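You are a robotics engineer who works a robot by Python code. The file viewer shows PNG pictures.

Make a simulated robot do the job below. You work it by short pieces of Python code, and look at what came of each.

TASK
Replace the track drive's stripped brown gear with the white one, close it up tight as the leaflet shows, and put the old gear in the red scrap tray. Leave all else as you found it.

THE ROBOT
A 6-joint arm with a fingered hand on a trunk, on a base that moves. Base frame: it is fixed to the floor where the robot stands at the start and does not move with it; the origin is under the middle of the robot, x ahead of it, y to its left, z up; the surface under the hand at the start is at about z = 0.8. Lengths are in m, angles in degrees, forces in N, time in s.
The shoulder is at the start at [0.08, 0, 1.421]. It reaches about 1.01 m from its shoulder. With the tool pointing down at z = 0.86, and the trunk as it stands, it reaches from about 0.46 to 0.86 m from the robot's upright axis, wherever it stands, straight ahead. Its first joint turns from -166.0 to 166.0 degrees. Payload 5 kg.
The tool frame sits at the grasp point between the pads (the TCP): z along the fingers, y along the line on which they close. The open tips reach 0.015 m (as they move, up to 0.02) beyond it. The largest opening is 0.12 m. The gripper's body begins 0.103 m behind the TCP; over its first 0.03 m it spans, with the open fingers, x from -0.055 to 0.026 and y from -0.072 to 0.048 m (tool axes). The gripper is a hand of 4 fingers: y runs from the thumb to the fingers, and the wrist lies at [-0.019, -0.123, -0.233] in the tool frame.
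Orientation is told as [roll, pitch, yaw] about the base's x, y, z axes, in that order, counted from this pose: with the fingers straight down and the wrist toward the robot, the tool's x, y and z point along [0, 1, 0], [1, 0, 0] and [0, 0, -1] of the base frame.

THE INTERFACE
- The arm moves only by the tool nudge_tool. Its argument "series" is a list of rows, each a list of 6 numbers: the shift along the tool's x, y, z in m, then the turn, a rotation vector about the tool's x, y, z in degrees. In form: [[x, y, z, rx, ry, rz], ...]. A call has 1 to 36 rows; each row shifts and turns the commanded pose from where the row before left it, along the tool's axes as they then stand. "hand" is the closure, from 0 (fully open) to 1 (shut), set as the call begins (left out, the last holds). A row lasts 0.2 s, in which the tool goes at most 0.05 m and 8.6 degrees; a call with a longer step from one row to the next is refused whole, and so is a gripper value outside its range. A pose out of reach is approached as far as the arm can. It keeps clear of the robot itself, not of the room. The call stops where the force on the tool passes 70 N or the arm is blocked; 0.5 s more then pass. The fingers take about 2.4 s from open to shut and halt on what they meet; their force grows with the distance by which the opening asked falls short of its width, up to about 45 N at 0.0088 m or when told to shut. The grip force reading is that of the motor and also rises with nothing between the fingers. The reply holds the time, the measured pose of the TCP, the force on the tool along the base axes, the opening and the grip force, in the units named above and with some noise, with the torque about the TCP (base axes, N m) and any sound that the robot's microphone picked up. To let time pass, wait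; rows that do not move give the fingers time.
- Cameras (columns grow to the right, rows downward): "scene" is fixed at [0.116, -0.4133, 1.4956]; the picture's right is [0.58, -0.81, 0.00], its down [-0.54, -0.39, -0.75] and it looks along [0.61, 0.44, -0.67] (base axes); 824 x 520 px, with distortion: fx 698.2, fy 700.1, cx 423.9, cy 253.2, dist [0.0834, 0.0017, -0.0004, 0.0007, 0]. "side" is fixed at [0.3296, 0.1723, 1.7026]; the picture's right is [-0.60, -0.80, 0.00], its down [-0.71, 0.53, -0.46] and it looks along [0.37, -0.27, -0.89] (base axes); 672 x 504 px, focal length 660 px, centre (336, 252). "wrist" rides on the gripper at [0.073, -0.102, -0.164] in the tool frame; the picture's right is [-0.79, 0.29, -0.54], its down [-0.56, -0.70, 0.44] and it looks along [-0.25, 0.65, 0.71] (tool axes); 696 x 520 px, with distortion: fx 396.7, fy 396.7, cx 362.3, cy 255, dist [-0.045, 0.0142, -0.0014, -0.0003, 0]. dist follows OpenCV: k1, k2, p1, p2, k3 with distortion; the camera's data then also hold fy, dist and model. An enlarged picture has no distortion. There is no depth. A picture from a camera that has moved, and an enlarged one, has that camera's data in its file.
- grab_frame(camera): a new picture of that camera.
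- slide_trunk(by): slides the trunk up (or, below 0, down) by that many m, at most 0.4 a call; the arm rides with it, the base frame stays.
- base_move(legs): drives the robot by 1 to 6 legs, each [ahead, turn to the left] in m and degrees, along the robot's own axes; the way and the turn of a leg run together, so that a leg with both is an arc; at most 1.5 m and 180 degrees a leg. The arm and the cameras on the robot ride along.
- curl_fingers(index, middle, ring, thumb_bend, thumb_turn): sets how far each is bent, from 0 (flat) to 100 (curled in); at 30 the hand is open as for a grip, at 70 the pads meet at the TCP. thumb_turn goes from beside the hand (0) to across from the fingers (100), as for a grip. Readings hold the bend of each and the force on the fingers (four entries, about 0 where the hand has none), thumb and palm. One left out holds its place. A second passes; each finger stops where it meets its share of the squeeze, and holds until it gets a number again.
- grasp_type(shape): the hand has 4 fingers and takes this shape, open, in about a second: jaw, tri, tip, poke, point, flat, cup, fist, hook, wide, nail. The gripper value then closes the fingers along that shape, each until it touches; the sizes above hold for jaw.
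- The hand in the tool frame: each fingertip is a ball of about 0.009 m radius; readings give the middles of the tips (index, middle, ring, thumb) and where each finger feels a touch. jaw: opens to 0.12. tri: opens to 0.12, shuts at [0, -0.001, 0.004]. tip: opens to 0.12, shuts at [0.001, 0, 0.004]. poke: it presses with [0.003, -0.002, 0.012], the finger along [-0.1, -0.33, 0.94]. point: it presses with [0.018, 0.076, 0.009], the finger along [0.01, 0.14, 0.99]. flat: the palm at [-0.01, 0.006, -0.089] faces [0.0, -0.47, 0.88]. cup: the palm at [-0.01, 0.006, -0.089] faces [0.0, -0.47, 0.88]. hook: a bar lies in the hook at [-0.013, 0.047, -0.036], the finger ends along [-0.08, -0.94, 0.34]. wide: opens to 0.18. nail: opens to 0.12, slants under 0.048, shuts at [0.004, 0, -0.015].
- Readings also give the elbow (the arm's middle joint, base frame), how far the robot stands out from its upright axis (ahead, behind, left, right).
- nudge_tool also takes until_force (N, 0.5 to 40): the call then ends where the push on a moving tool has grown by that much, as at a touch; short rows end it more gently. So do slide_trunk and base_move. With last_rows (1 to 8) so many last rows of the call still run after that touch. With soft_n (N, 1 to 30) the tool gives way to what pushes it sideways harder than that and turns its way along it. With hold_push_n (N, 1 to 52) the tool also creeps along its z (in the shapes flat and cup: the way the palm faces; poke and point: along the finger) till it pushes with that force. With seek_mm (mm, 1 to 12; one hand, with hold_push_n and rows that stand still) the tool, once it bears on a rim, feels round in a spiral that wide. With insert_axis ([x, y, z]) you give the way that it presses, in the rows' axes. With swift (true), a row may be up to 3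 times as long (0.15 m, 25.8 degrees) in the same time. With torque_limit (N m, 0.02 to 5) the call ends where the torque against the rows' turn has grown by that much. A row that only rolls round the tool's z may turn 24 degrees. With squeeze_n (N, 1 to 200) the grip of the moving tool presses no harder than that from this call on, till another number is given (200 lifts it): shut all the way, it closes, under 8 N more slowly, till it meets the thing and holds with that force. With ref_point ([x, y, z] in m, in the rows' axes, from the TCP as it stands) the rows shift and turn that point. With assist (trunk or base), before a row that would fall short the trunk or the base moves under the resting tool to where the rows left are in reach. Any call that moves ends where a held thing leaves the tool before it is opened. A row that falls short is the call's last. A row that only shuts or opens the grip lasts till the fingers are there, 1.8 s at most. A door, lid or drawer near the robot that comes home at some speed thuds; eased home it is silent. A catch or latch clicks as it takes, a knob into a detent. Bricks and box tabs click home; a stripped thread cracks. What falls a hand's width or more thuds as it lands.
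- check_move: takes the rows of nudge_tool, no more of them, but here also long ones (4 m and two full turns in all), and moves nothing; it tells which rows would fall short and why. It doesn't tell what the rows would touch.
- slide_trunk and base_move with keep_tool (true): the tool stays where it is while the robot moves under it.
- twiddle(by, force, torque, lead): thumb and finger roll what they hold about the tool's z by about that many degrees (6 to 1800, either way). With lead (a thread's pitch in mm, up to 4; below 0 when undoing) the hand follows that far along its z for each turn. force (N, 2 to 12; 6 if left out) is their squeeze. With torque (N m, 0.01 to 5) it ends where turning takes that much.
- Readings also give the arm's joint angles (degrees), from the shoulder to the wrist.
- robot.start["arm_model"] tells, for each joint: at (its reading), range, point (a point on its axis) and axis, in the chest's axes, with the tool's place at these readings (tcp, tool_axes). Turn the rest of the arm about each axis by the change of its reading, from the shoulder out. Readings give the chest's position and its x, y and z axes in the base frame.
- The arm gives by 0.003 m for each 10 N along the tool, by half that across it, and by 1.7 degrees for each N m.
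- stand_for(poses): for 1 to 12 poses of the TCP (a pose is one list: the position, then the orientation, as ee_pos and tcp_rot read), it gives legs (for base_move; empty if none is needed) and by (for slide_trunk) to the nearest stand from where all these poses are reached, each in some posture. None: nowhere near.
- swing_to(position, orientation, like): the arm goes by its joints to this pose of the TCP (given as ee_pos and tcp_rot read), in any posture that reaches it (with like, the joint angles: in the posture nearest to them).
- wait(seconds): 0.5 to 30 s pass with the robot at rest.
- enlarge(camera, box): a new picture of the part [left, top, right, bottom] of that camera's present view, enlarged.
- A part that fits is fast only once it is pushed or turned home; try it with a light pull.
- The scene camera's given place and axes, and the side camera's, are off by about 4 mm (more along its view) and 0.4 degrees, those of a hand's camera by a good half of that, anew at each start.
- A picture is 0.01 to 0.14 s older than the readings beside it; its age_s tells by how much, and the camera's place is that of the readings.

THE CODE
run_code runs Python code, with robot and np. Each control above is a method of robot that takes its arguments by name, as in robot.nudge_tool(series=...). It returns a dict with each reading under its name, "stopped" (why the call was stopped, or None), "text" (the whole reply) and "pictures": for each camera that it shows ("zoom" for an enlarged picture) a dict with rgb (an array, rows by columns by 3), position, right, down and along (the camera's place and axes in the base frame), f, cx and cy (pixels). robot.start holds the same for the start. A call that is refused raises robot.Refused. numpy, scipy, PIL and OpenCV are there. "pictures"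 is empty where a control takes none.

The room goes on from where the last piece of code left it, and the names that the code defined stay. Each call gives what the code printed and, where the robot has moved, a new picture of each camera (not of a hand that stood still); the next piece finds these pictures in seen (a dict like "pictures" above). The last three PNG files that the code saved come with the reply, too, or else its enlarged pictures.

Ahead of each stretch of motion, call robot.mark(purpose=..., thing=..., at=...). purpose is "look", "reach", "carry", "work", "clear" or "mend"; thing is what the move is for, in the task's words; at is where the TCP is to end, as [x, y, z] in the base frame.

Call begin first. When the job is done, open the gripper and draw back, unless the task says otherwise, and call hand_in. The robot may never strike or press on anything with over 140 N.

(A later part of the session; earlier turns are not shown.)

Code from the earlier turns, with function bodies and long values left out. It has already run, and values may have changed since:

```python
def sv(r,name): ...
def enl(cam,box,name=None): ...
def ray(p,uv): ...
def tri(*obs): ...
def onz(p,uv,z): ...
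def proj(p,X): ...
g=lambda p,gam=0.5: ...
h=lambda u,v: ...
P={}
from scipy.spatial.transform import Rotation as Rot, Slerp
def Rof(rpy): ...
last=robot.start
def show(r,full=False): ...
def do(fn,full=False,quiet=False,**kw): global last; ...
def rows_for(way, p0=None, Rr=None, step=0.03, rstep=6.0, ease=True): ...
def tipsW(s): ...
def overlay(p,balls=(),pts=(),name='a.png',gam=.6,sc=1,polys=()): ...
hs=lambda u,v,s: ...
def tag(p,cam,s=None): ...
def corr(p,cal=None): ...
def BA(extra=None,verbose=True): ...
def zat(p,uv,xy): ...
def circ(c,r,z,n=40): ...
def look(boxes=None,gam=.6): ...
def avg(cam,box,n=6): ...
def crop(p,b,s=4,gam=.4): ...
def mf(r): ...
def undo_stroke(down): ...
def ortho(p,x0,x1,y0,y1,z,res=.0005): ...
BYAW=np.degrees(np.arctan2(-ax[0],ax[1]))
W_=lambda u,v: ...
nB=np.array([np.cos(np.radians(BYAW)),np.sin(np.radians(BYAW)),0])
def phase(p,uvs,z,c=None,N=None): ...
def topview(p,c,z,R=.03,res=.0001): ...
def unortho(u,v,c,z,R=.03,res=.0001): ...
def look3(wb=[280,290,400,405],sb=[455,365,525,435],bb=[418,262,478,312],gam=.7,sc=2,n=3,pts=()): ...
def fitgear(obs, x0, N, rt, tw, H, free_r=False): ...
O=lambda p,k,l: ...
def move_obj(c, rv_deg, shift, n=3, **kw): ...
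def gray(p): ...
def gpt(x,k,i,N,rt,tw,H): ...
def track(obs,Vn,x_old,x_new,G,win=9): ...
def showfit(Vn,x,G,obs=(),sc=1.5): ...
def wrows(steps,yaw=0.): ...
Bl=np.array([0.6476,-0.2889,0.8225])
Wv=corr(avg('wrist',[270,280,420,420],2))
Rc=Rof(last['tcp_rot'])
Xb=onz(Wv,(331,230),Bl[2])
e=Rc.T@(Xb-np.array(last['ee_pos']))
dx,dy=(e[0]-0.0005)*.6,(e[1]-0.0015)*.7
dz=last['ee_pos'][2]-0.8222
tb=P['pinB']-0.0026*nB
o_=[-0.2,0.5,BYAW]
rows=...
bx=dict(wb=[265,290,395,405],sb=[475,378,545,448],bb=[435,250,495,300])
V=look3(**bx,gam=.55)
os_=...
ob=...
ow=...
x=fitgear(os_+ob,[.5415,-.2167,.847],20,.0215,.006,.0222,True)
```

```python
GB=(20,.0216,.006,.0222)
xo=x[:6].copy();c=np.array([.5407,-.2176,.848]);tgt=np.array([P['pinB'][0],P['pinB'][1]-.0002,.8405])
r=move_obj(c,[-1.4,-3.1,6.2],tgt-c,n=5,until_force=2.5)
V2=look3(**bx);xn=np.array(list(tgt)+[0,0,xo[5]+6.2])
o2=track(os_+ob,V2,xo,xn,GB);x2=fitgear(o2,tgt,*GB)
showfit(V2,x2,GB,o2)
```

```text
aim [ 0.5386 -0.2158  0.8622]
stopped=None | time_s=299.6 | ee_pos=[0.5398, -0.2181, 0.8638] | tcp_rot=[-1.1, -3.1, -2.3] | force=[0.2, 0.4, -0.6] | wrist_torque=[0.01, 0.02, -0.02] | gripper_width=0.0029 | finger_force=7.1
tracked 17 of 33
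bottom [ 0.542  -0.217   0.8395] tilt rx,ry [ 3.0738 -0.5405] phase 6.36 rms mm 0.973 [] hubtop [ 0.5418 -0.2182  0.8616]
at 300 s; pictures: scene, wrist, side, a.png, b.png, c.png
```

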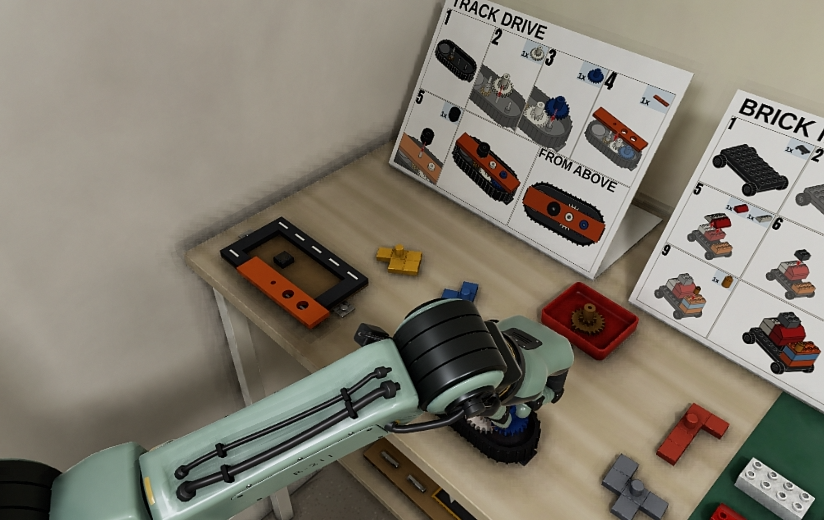

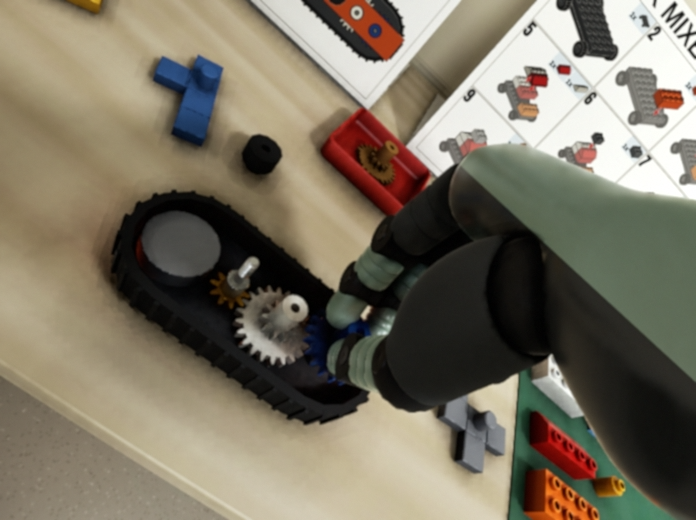

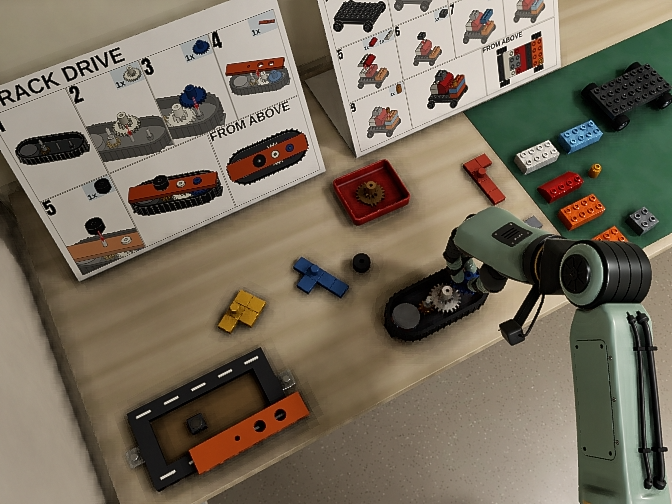

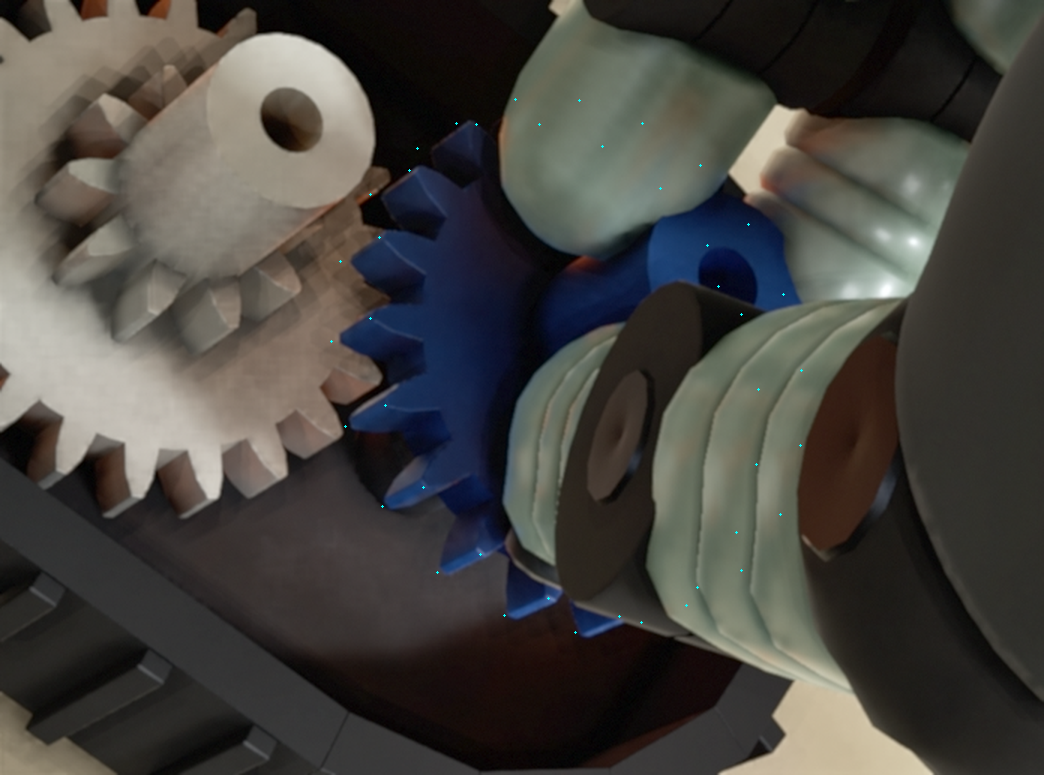

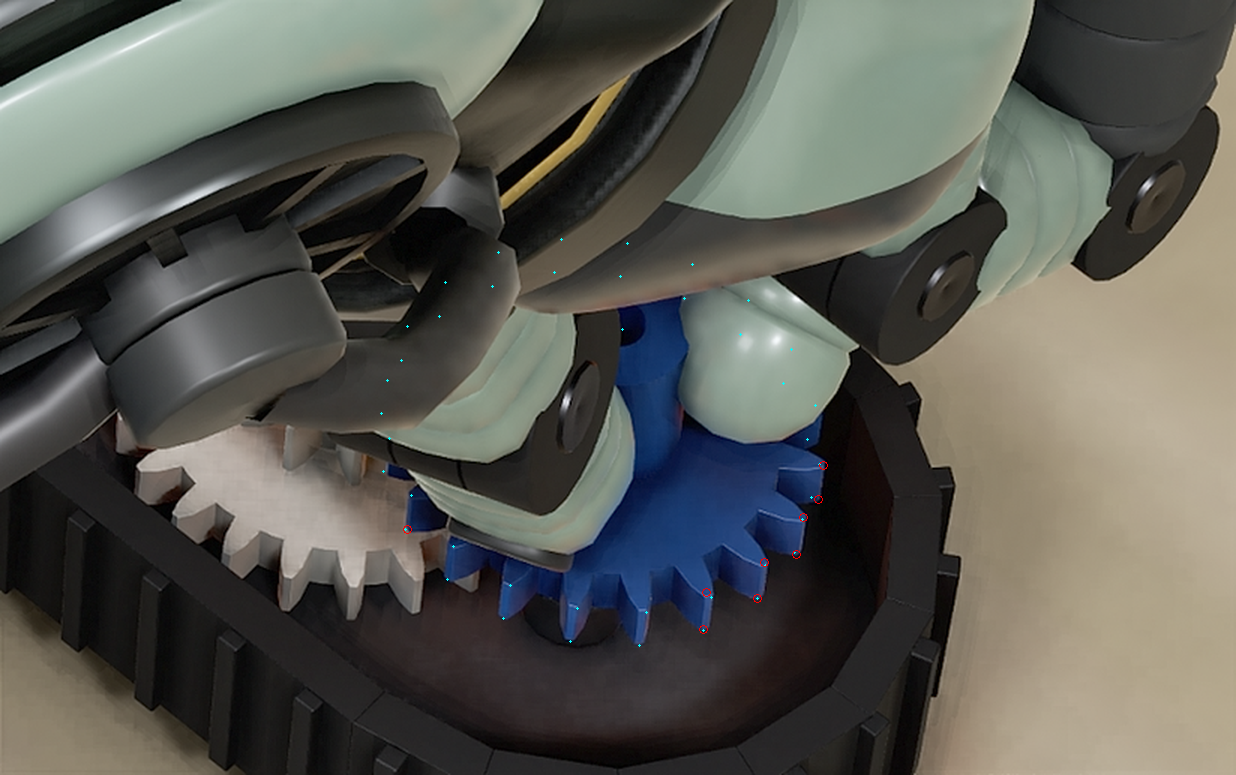

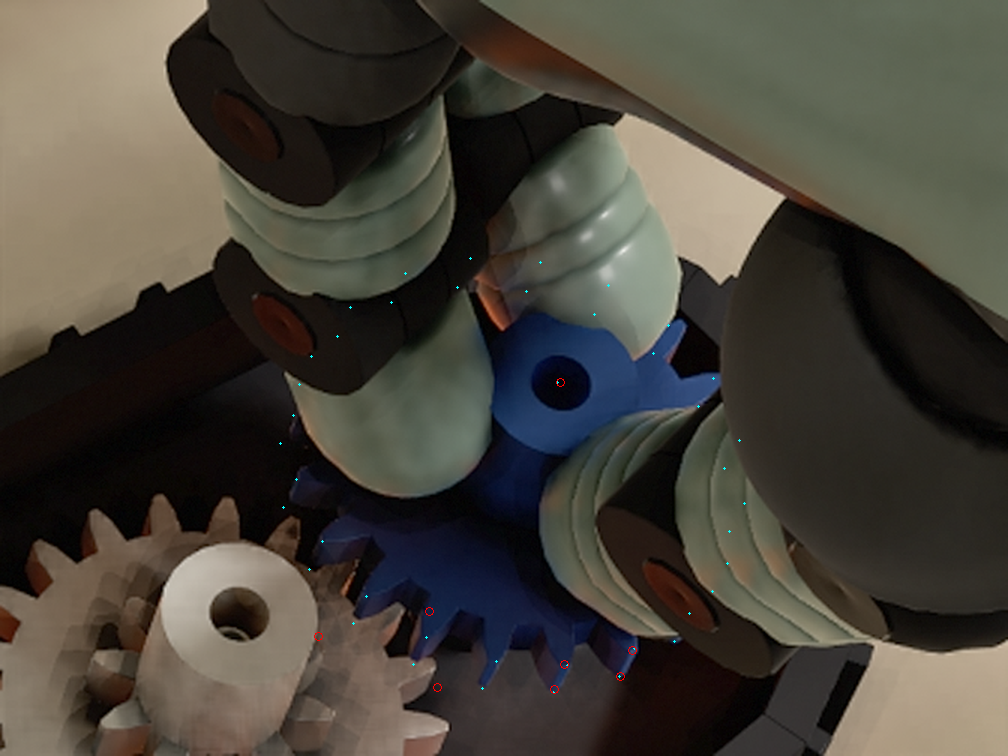

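```python
O15=lambda p,k,l:[(p,k,np.array(hs(*u,1.5))) for u in l]
o2=O15(V2['scene'],'b',[(408,530),(448,580),(502,618),(569,641),(639,644),(704,630),(758,599),(797,554),(819,499)])+O15(V2['scene'],'t',[(454,543),(509,581),(575,603),(646,607),(711,592),(765,562),(804,517),(825,464)])+O15(V2['scene'],'h',[(621,323)])
o2+=O15(V2['side'],'b',[(291,497),(414,660),(483,686),(554,690),(621,676)])+O15(V2['side'],'t',[(300,468),(496,657),(566,662),(633,648),(682,320),(720,378)])+O15(V2['side'],'h',[(561,382)])
x2=fitgear(o2,tgt,*GB)
ow2=[(V2['wrist'],k,uv) for p,k,uv in ow];xw2=fitgear(ow2,tgt,*GB)
print('white top wrist',onz(V2['wrist'],hs(291,120,1.5),.8441),'side',onz(V2['side'],hs(239,613,1.5),.8441))
showfit(V2,x2,GB,o2)
```

```text
bottom [ 0.5418 -0.2177  0.8403] tilt rx,ry [ 0.8996 -0.8003] phase 4.68 rms mm 0.171 [] hubtop [ 0.5415 -0.2181  0.8625]
bottom [ 0.5408 -0.2174  0.8419] tilt rx,ry [0.1296 0.3182] phase 3.94 rms mm 0.169 [] hubtop [ 0.5409 -0.2175  0.8641]
white top wrist [ 0.5463 -0.1862  0.8441] side [ 0.546  -0.1861  0.8441]
at 300 s; pictures: a.png, b.png, c.png
```

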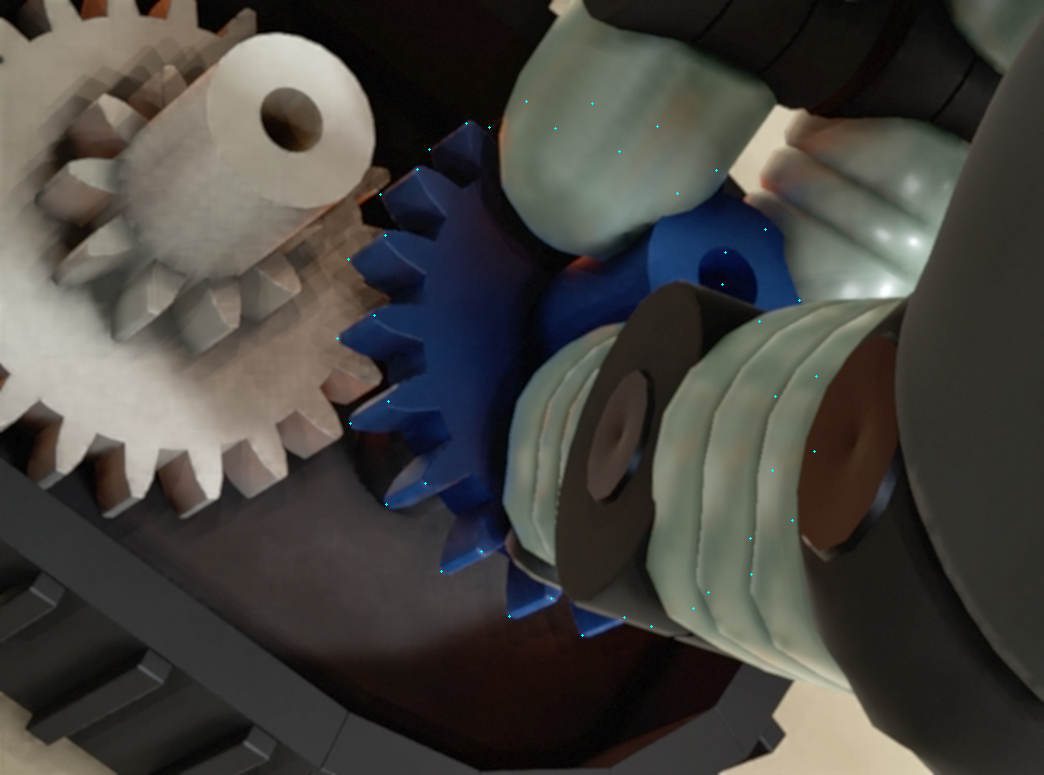

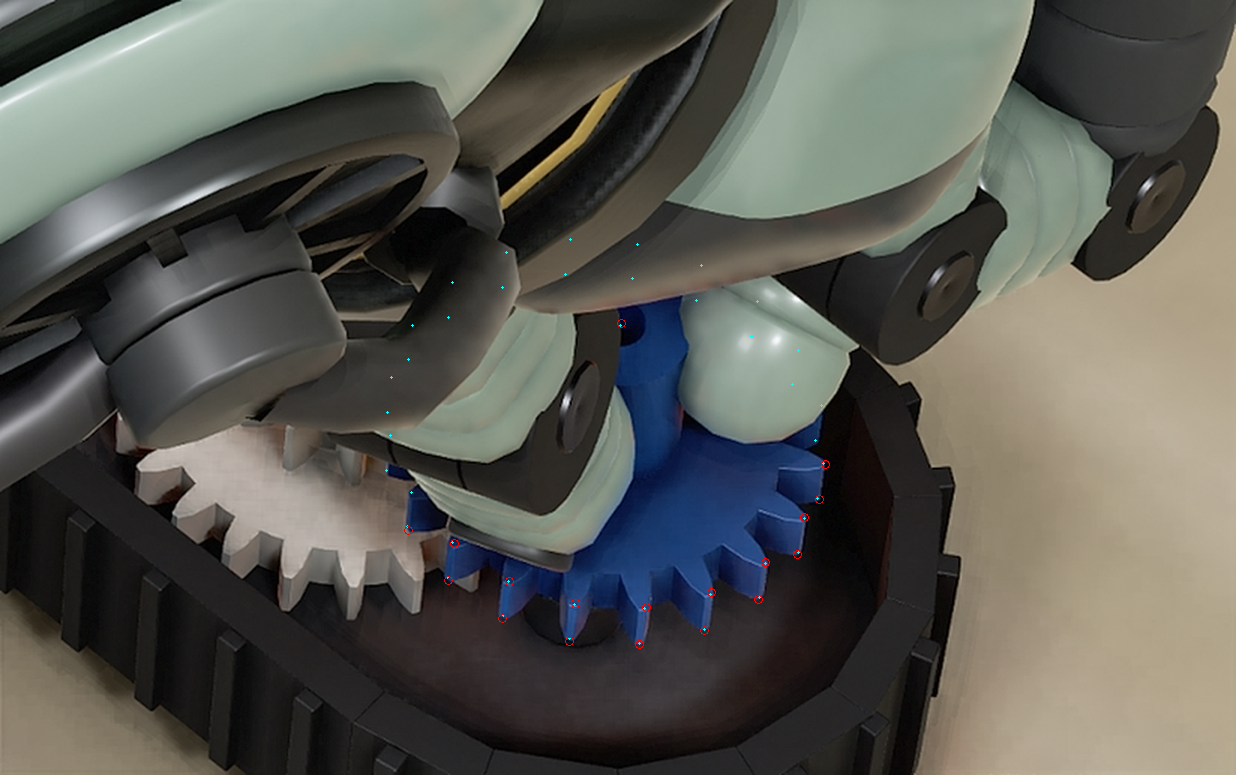

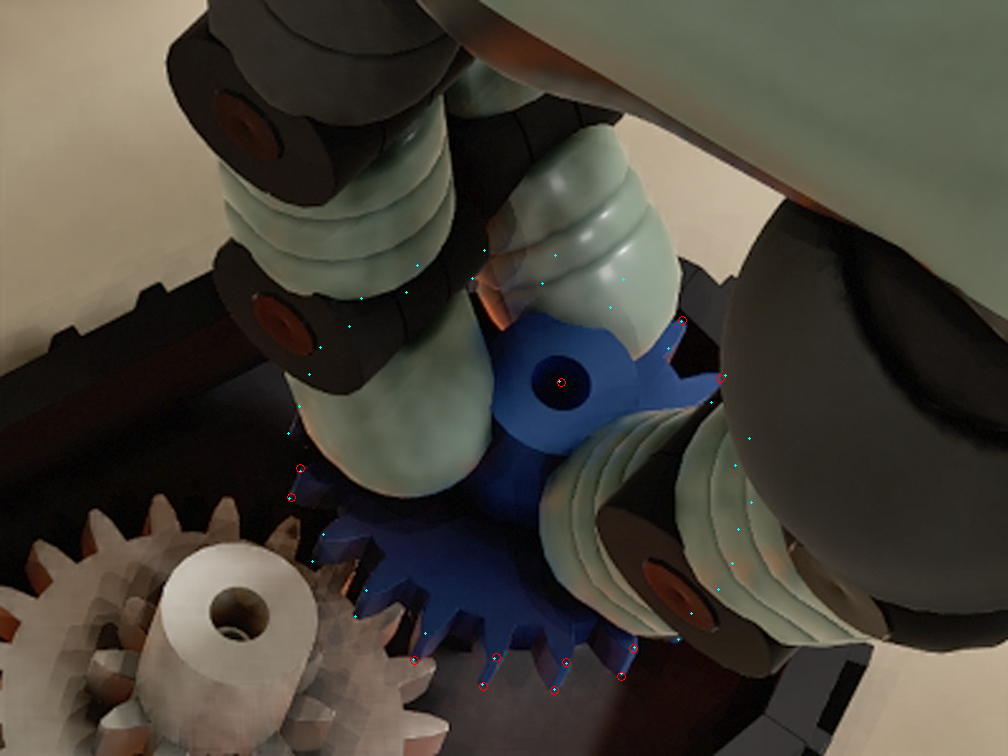

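```python
robot.mark(purpose='work',thing='blue gear',at=[0.5396,-0.217,0.845])
r=do('nudge_tool',series=wrows([[-.0001,.0004,-.0007]]*2+[[0,0,-.0015]]*4+[[0,0,-.002]]*8),until_force=3,full=True)
V3=look3(**bx,gam=.55,sc=1.5)
```

```text
stopped=stopped in row 14: the force on the tool changed by as much as was asked; the commanded pose now lies on the row's line, as far along as the tool got | time_s=303.0 | ee_pos=[0.5383, -0.2169, 0.8441] | tcp_rot=[-1.1, -3.1, -2.3] | force=[0.0, 0.1, 0.2] | wrist_torque=[0.01, 0.02, -0.03] | gripper_width=0.0035 | finger_force=8.3
time_s: 303.0
ee_pos: [0.5383, -0.2169, 0.8441]
tcp_rot: [-1.1, -3.1, -2.3]
force: [0.0, 0.1, 0.2]
wrist_torque: [0.01, 0.02, -0.03]
gripper_width: 0.0035
finger_force: 8.3
shape: tri
bend: [69.0, 69.0, 100.0, 70.0, 100.0]
finger forces: [4.2, 5.1, 0.0, 0.0, 7.6, 0.0]
fingertips: [[0.0103, 0.0108, 0.0047], [-0.0116, 0.011, 0.0048], [-0.0324, -0.0043, -0.0775], [0.0001, -0.0113, 0.0046]]
touch: [[0.0069, 0.0055, 0.005], [-0.0069, 0.0062, 0.0046], -, [-0.0004, -0.0038, 0.0044]]
joint angles: [34.9, 2.5, 0.0, 103.1, 20.6, -71.0, -33.6]
elbow: [0.126, -0.0319, 1.0158]
joints allow a turn about the tool's z of: [130.0, -100.0]
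trunk travel left (down, up): [-0.7, 0.14]
robot x, y, heading: [0.0018, 0.001, -0.0]
stands out: [0.596, 0.296, 0.338, 0.338]
chest position: [-0.0006, -0.0008, 1.4199]
chest axes: [[1.0, 0.0, 0.0002], [0.0, 1.0, -0.0001], [-0.0002, 0.0001, 1.0]]
stopped in row 14: the force on the tool changed by as much as was asked; the commanded pose now lies on the row's line, as far along as the tool got
at 303 s; pictures: scene, wrist, side, a.png, b.png, c.png
```

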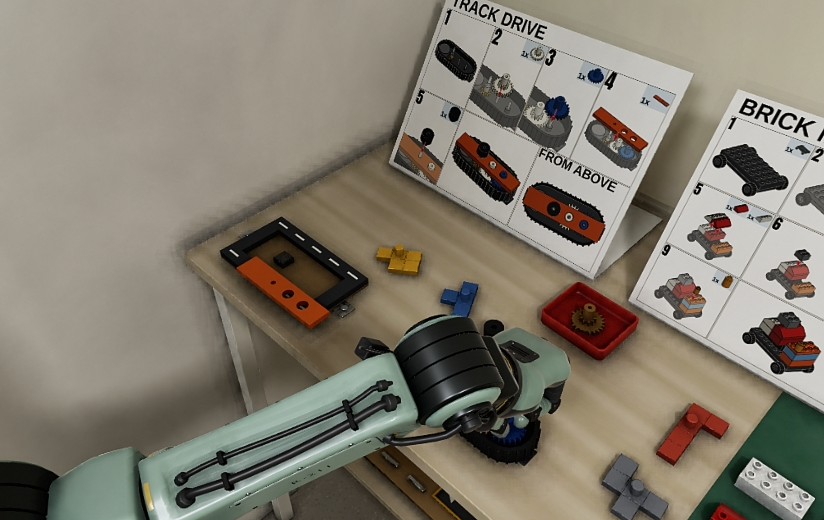

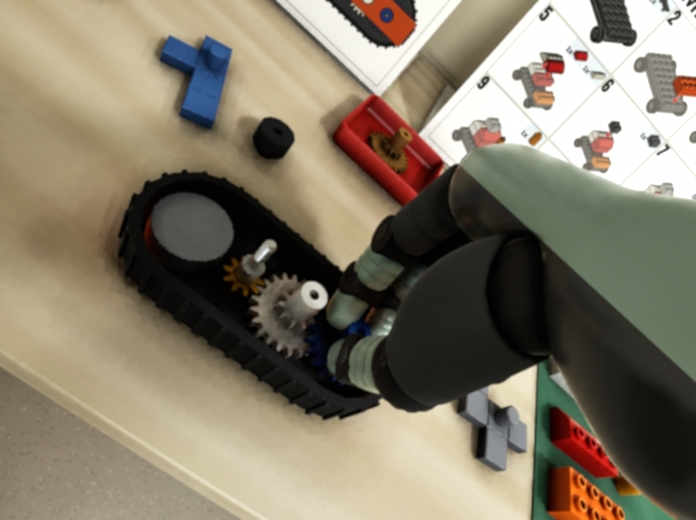

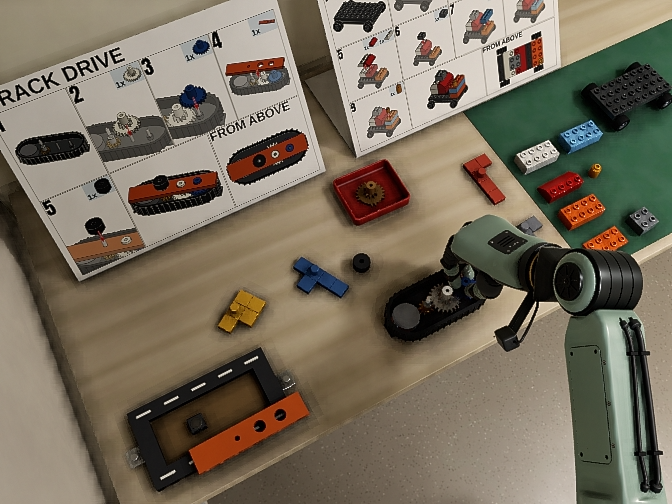

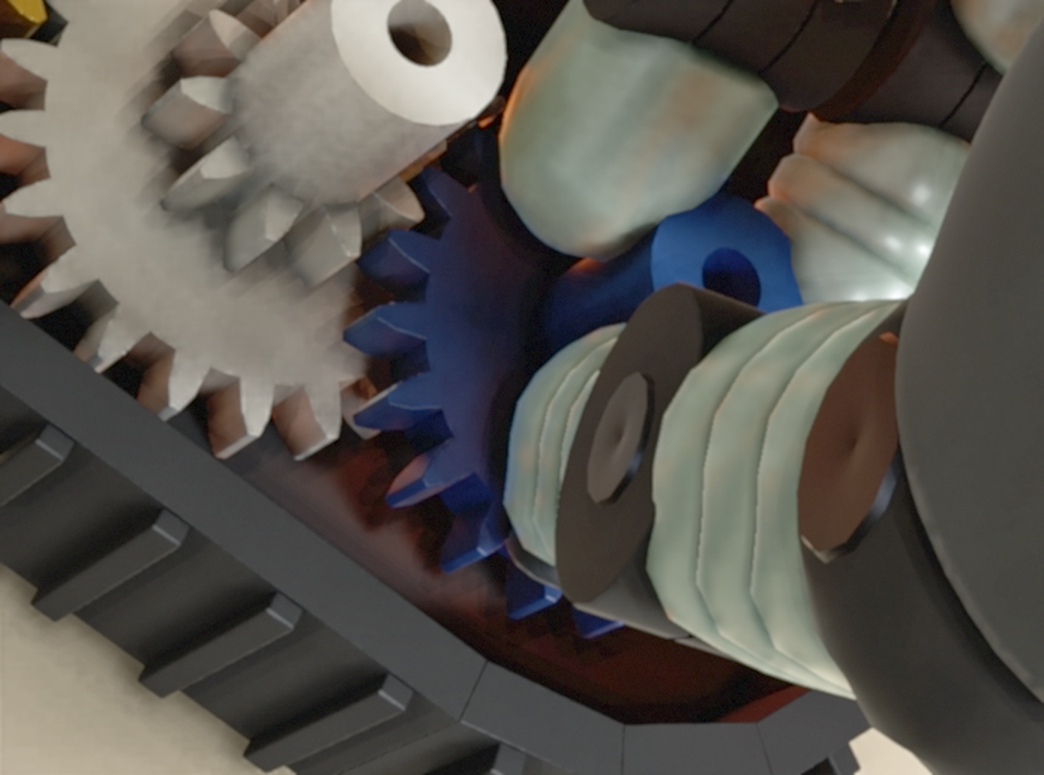

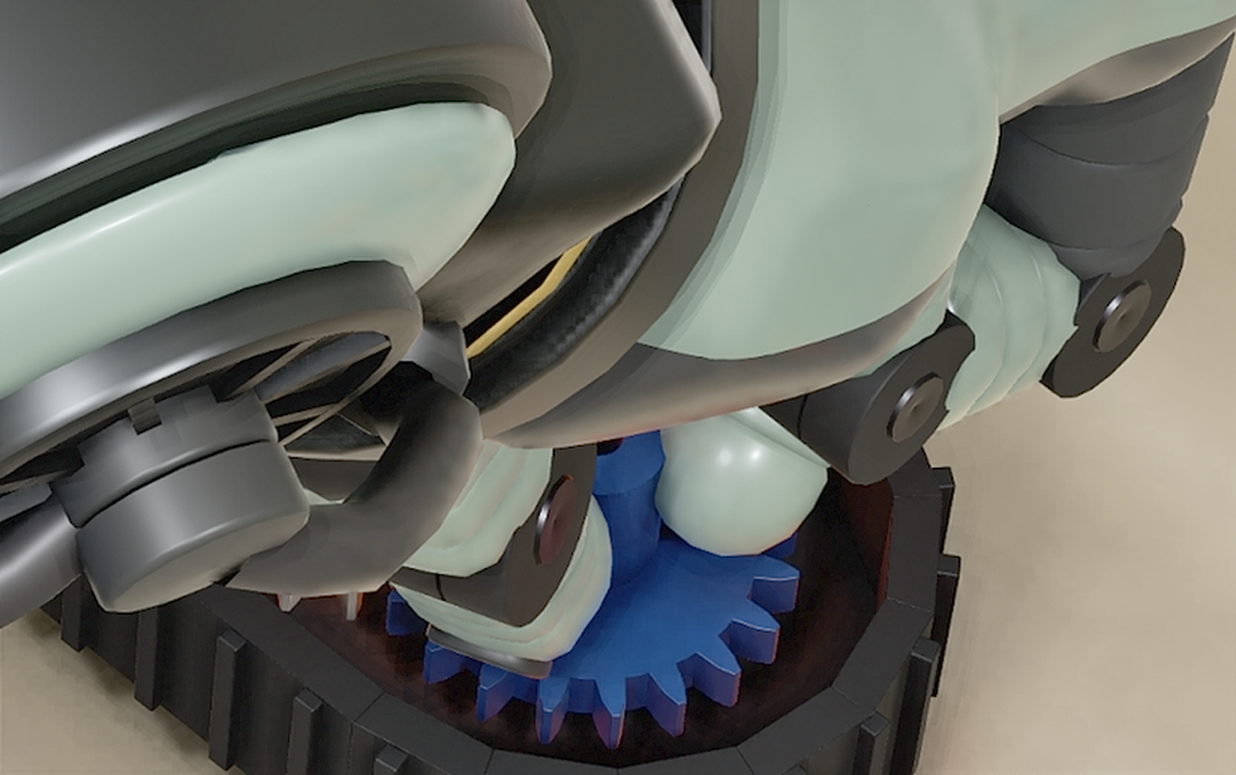

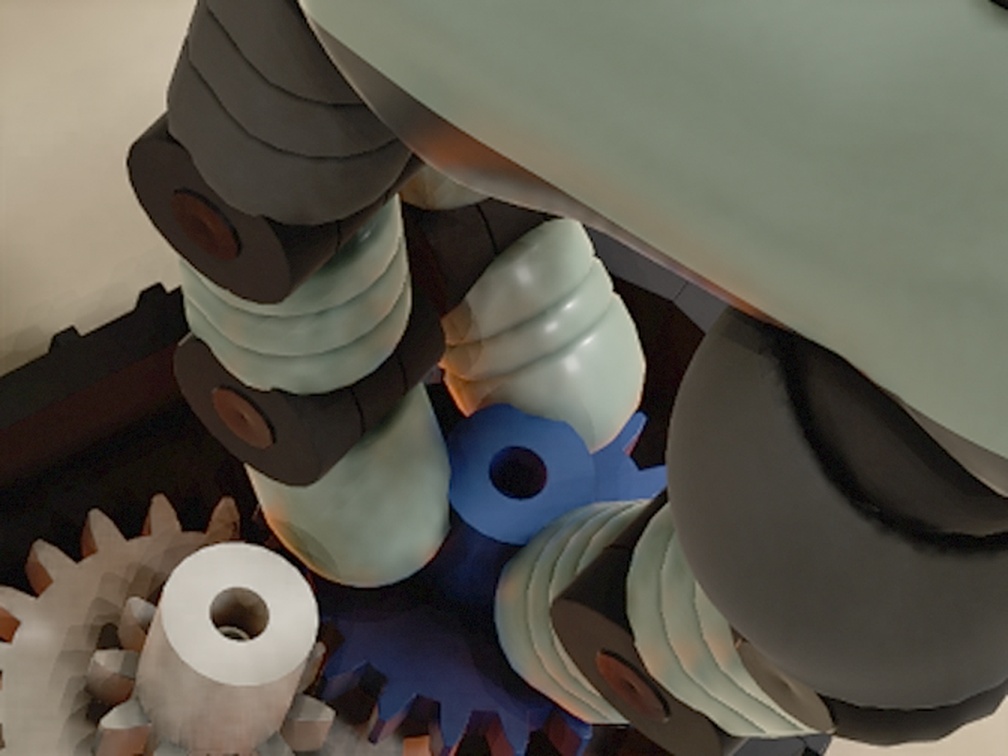

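```python
print('blue top',zat(V3['side'],hs(518,472,1.5),P['pinB'][:2]))
Ap=corr(avg('scene',[225,240,345,340],3));Bp=corr(avg('side',[180,385,320,485],3))
overlay(Ap,name='a.png',gam=.8,sc=2);overlay(Bp,name='b.png',gam=.8,sc=2)
robot.mark(purpose='clear',thing='blue gear',at=[0.539,-0.217,0.875])
r=do('nudge_tool',series=[[0,0,-.0005,0,0,0],[0]*6],hand=0.83)
r=do('nudge_tool',series=rows_for([([0.5386,-0.2169,0.87],[-1.1,-3.1,-2.3],.013),([0.540,-0.205,0.888],[-.5,-2,-3.5],.022)]))
```

```text
blue top [ 0.5412 -0.2169  0.8445]
stopped=None | time_s=304.5 | ee_pos=[0.5392, -0.2164, 0.8441] | tcp_rot=[-1.1, -3.1, -2.3] | force=[0.7, 0.0, -0.6] | wrist_torque=[-0.01, -0.01, 0.0] | gripper_width=0.0197 | finger_force=0.2
stopped=None | time_s=305.6 | ee_pos=[0.5385, -0.2048, 0.8879] | tcp_rot=[-0.6, -2.2, -3.3] | force=[0.5, -0.4, 0.1] | wrist_torque=[0.0, 0.04, 0.02] | gripper_width=0.0201 | finger_force=0.0
at 306 s; pictures: scene, wrist, side, a.png, b.png
```

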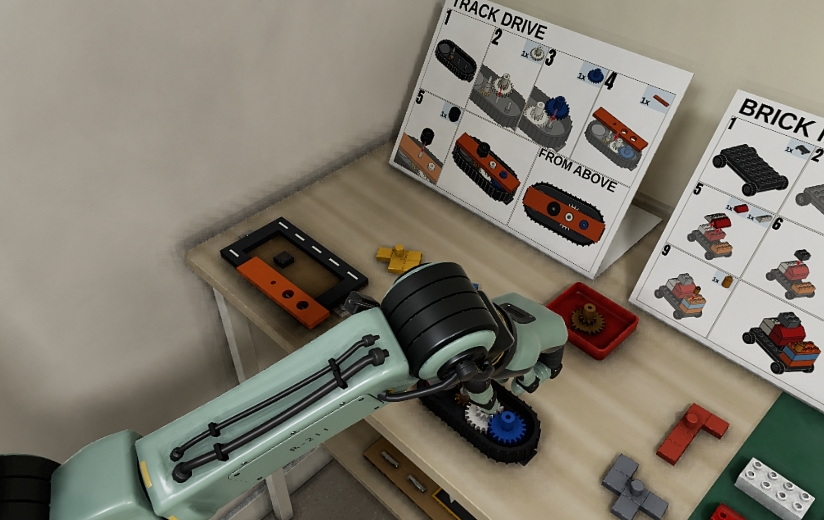

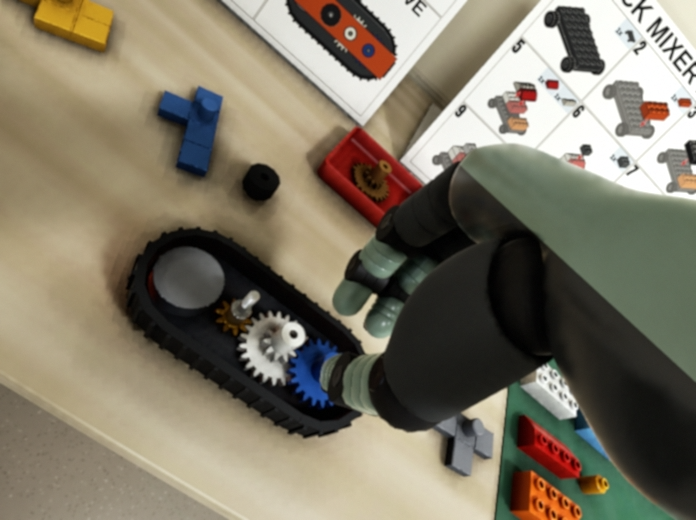

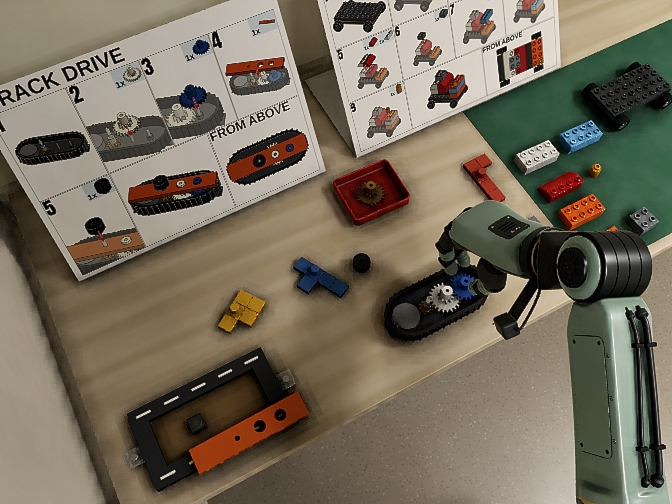

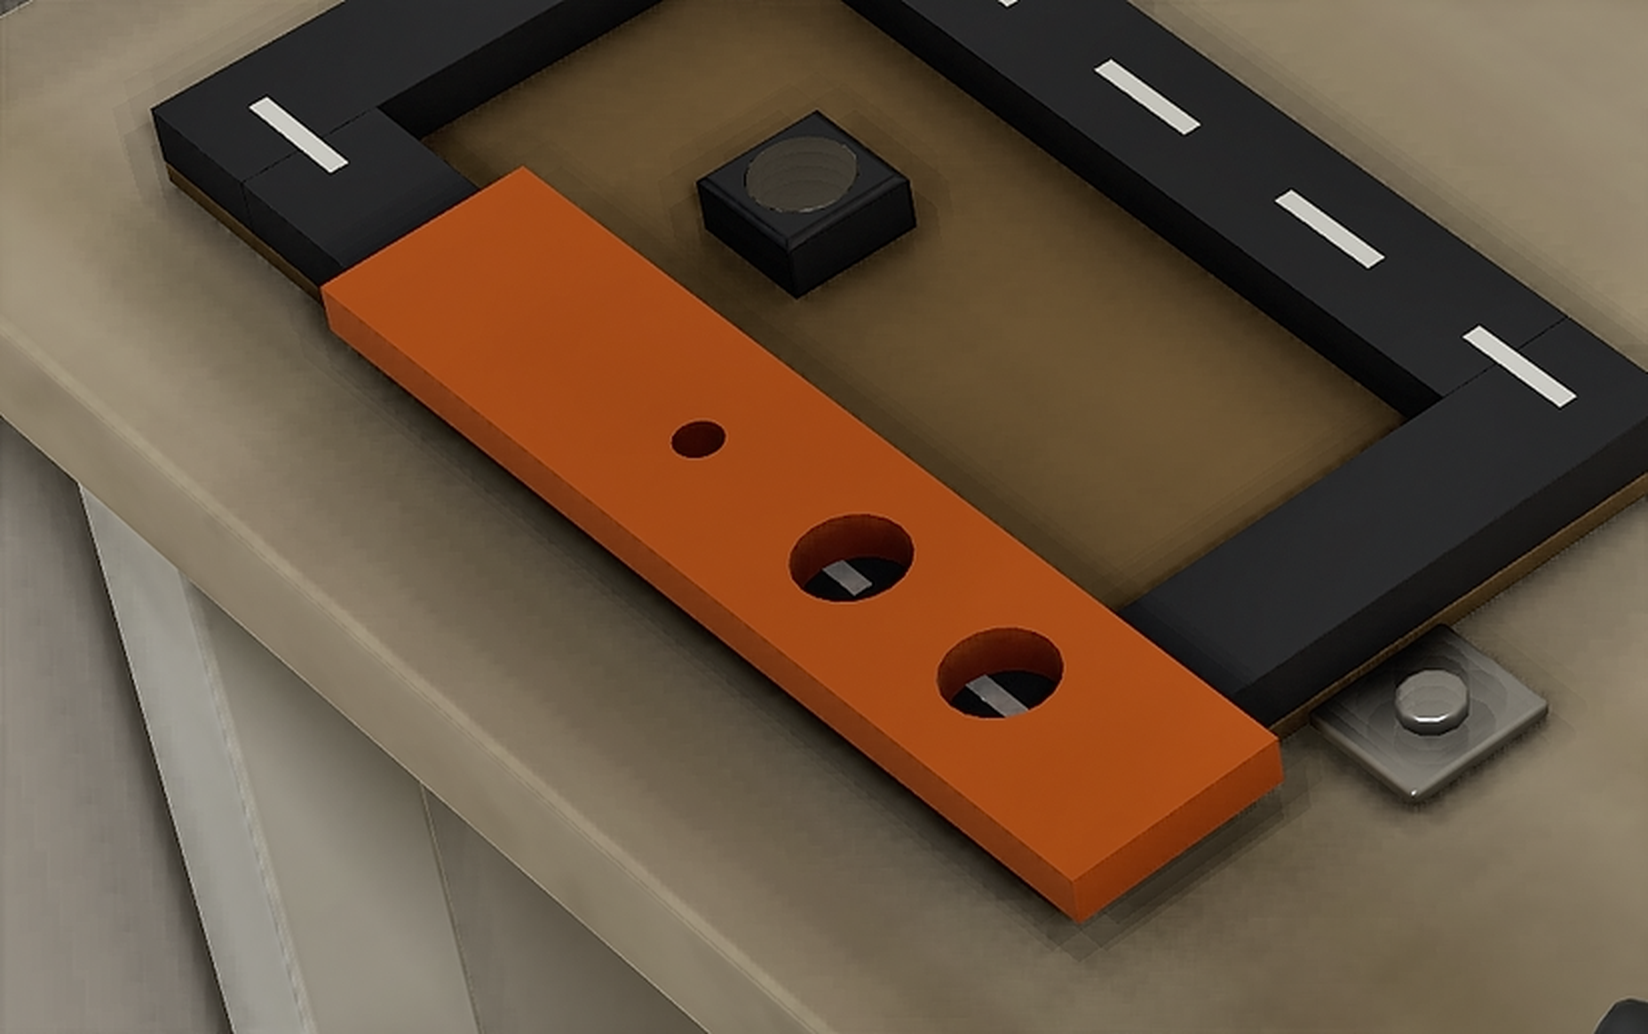

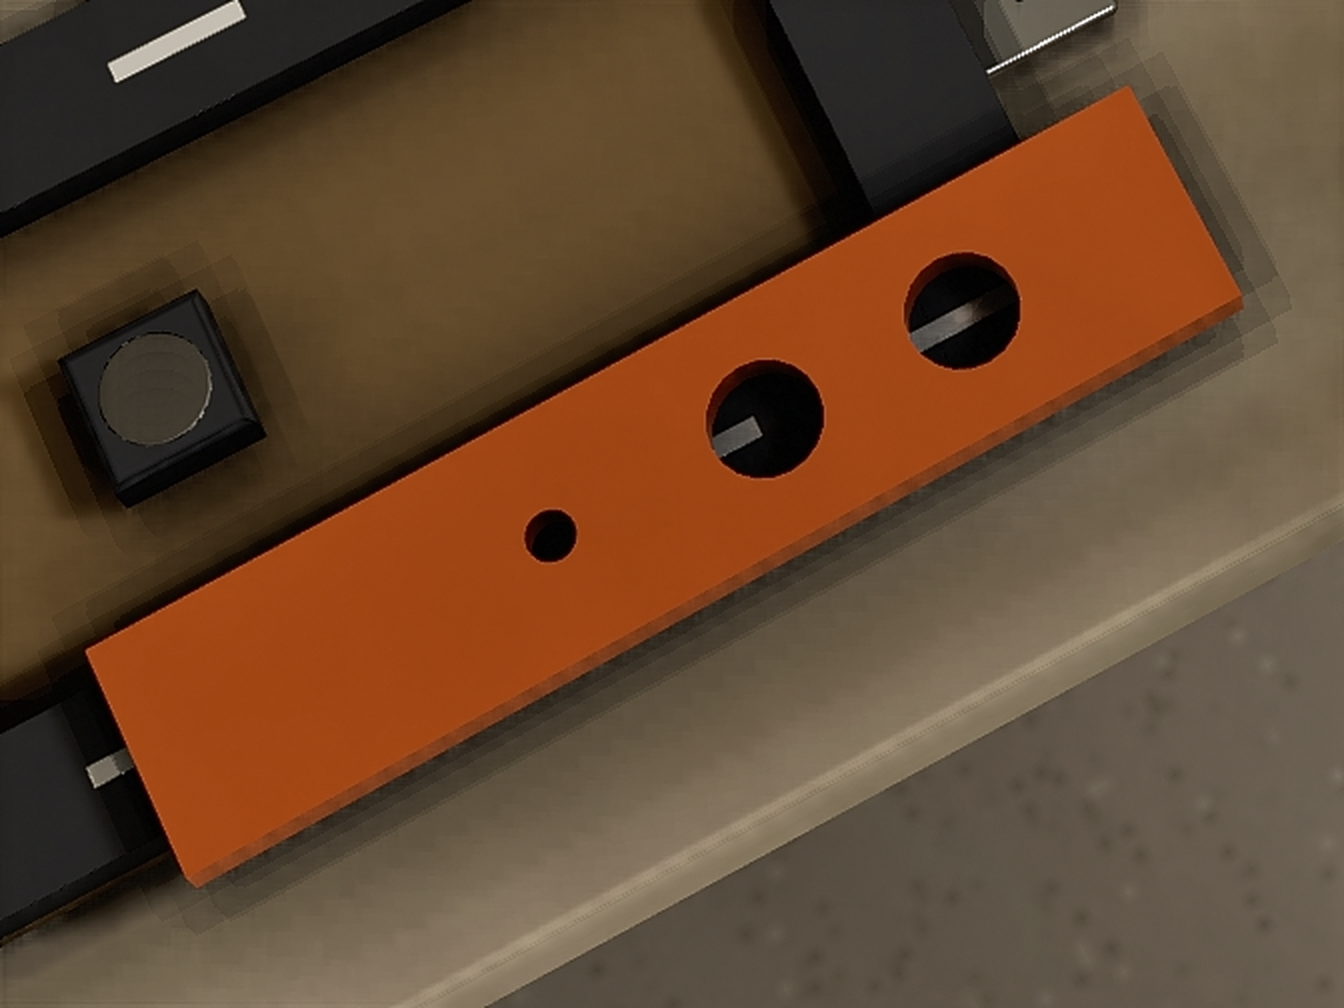

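```python
BB={}
for k,a,b_ in (('FL',(523,166),(86,651)),('NL',(321,289),(190,877)),('FR',(1278,738),(1130,86)),('NR',(1072,881),(1242,296)),('h0',(698,439),(551,535)),('h1',(851,558),(765,418)),('h2',(1000,673),(963,310))):
    BB[k],e=tri((Ap,h(*a)),(Bp,h(*b_)));print(k,BB[k],np.round(e,4))
c=(BB['FL']+BB['NL']+BB['FR']+BB['NR'])/4;ax=BB['FL']+BB['NL']-BB['FR']-BB['NR'];yb=np.degrees(np.arctan2(-ax[0],ax[1]));print(c,yb)
Rb=Rot.from_euler('z',yb,degrees=True).as_matrix();print({k:Rb.T@(v-c) for k,v in BB.items()})
robot.mark(purpose='reach',thing='orange bar',at=[float(c[0]),float(c[1]),0.8238])
o_=[0,0,yb]
rows=rows_for([([0.543,-0.15,0.892],[-.3,-1.5,-4.5],.03),([0.551,0.09,0.882],o_,.045),([c[0],c[1]-.012,0.866],o_,.026),([c[0],c[1],0.848],o_,.012),([c[0],c[1],0.840],o_,.004)])
r=do('nudge_tool',series=rows,hand=0.65,full=True)
Wv=corr(avg('wrist',[190,230,470,450],2));overlay(Wv,pts=list(BB.values()),name='a.png',gam=.7,sc=1.5)
```

```text
FL [0.579  0.2244 0.8235] [0.0001 0.0001]
NL [0.5452 0.2283 0.8235] [0. 0.]
FR [0.5587 0.0664 0.8232] [0.0001 0.0001]
NR [0.5252 0.0708 0.8231] [0.0001 0.0001]
h0 [0.5545 0.1656 0.8234] [0. 0.]
h1 [0.5504 0.1334 0.8232] [0. 0.]
h2 [0.5465 0.1031 0.8232] [0. 0.]
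[0.552  0.1475 0.8233] -7.276264628957732
{'FL': array([0.017 , 0.0797, 0.0002]), 'NL': array([-0.017 ,  0.0793,  0.0002]), 'FR': array([ 0.0169, -0.0796, -0.0002]), 'NR': array([-0.0169, -0.0794, -0.0002]), 'h0': array([0.0001, 0.0183, 0.0001]), 'h1': array([ 0.0001, -0.0142, -0.0001]), 'h2': array([ 0.0001, -0.0447, -0.0002])}
stopped=None | time_s=308.7 | ee_pos=[0.5524, 0.1481, 0.8406] | tcp_rot=[-0.1, 0.4, -7.2] | force=[0.3, 0.2, 0.8] | wrist_torque=[-0.02, 0.03, 0.01] | gripper_width=0.0405 | finger_force=0.0
time_s: 308.7
ee_pos: [0.5524, 0.1481, 0.8406]
tcp_rot: [-0.1, 0.4, -7.2]
force: [0.3, 0.2, 0.8]
wrist_torque: [-0.02, 0.03, 0.01]
gripper_width: 0.0405
finger_force: 0.0
shape: tri
bend: [56.0, 56.0, 95.0, 57.0, 100.0]
finger forces: [0.0, 0.0, 0.0, 0.1, 0.0, 0.0]
fingertips: [[0.0112, 0.0302, 0.0053], [-0.0103, 0.0303, 0.0054], [-0.0328, -0.0093, -0.0647], [0.0016, -0.0312, 0.0046]]
joint angles: [-22.4, 0.5, 0.0, 106.2, -17.8, -74.6, 29.3]
elbow: [0.1176, 0.0143, 1.0147]
joints allow a turn about the tool's z of: [80.0, -140.0]
trunk travel left (down, up): [-0.7, 0.14]
robot x, y, heading: [0.0018, 0.001, -0.0]
stands out: [0.627, 0.296, 0.338, 0.338]
chest position: [-0.0003, -0.001, 1.4199]
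chest axes: [[1.0, 0.0, 0.0], [0.0, 1.0, 0.0001], [0.0, -0.0001, 1.0]]
at 309 s; pictures: scene, wrist, side, a.png
```

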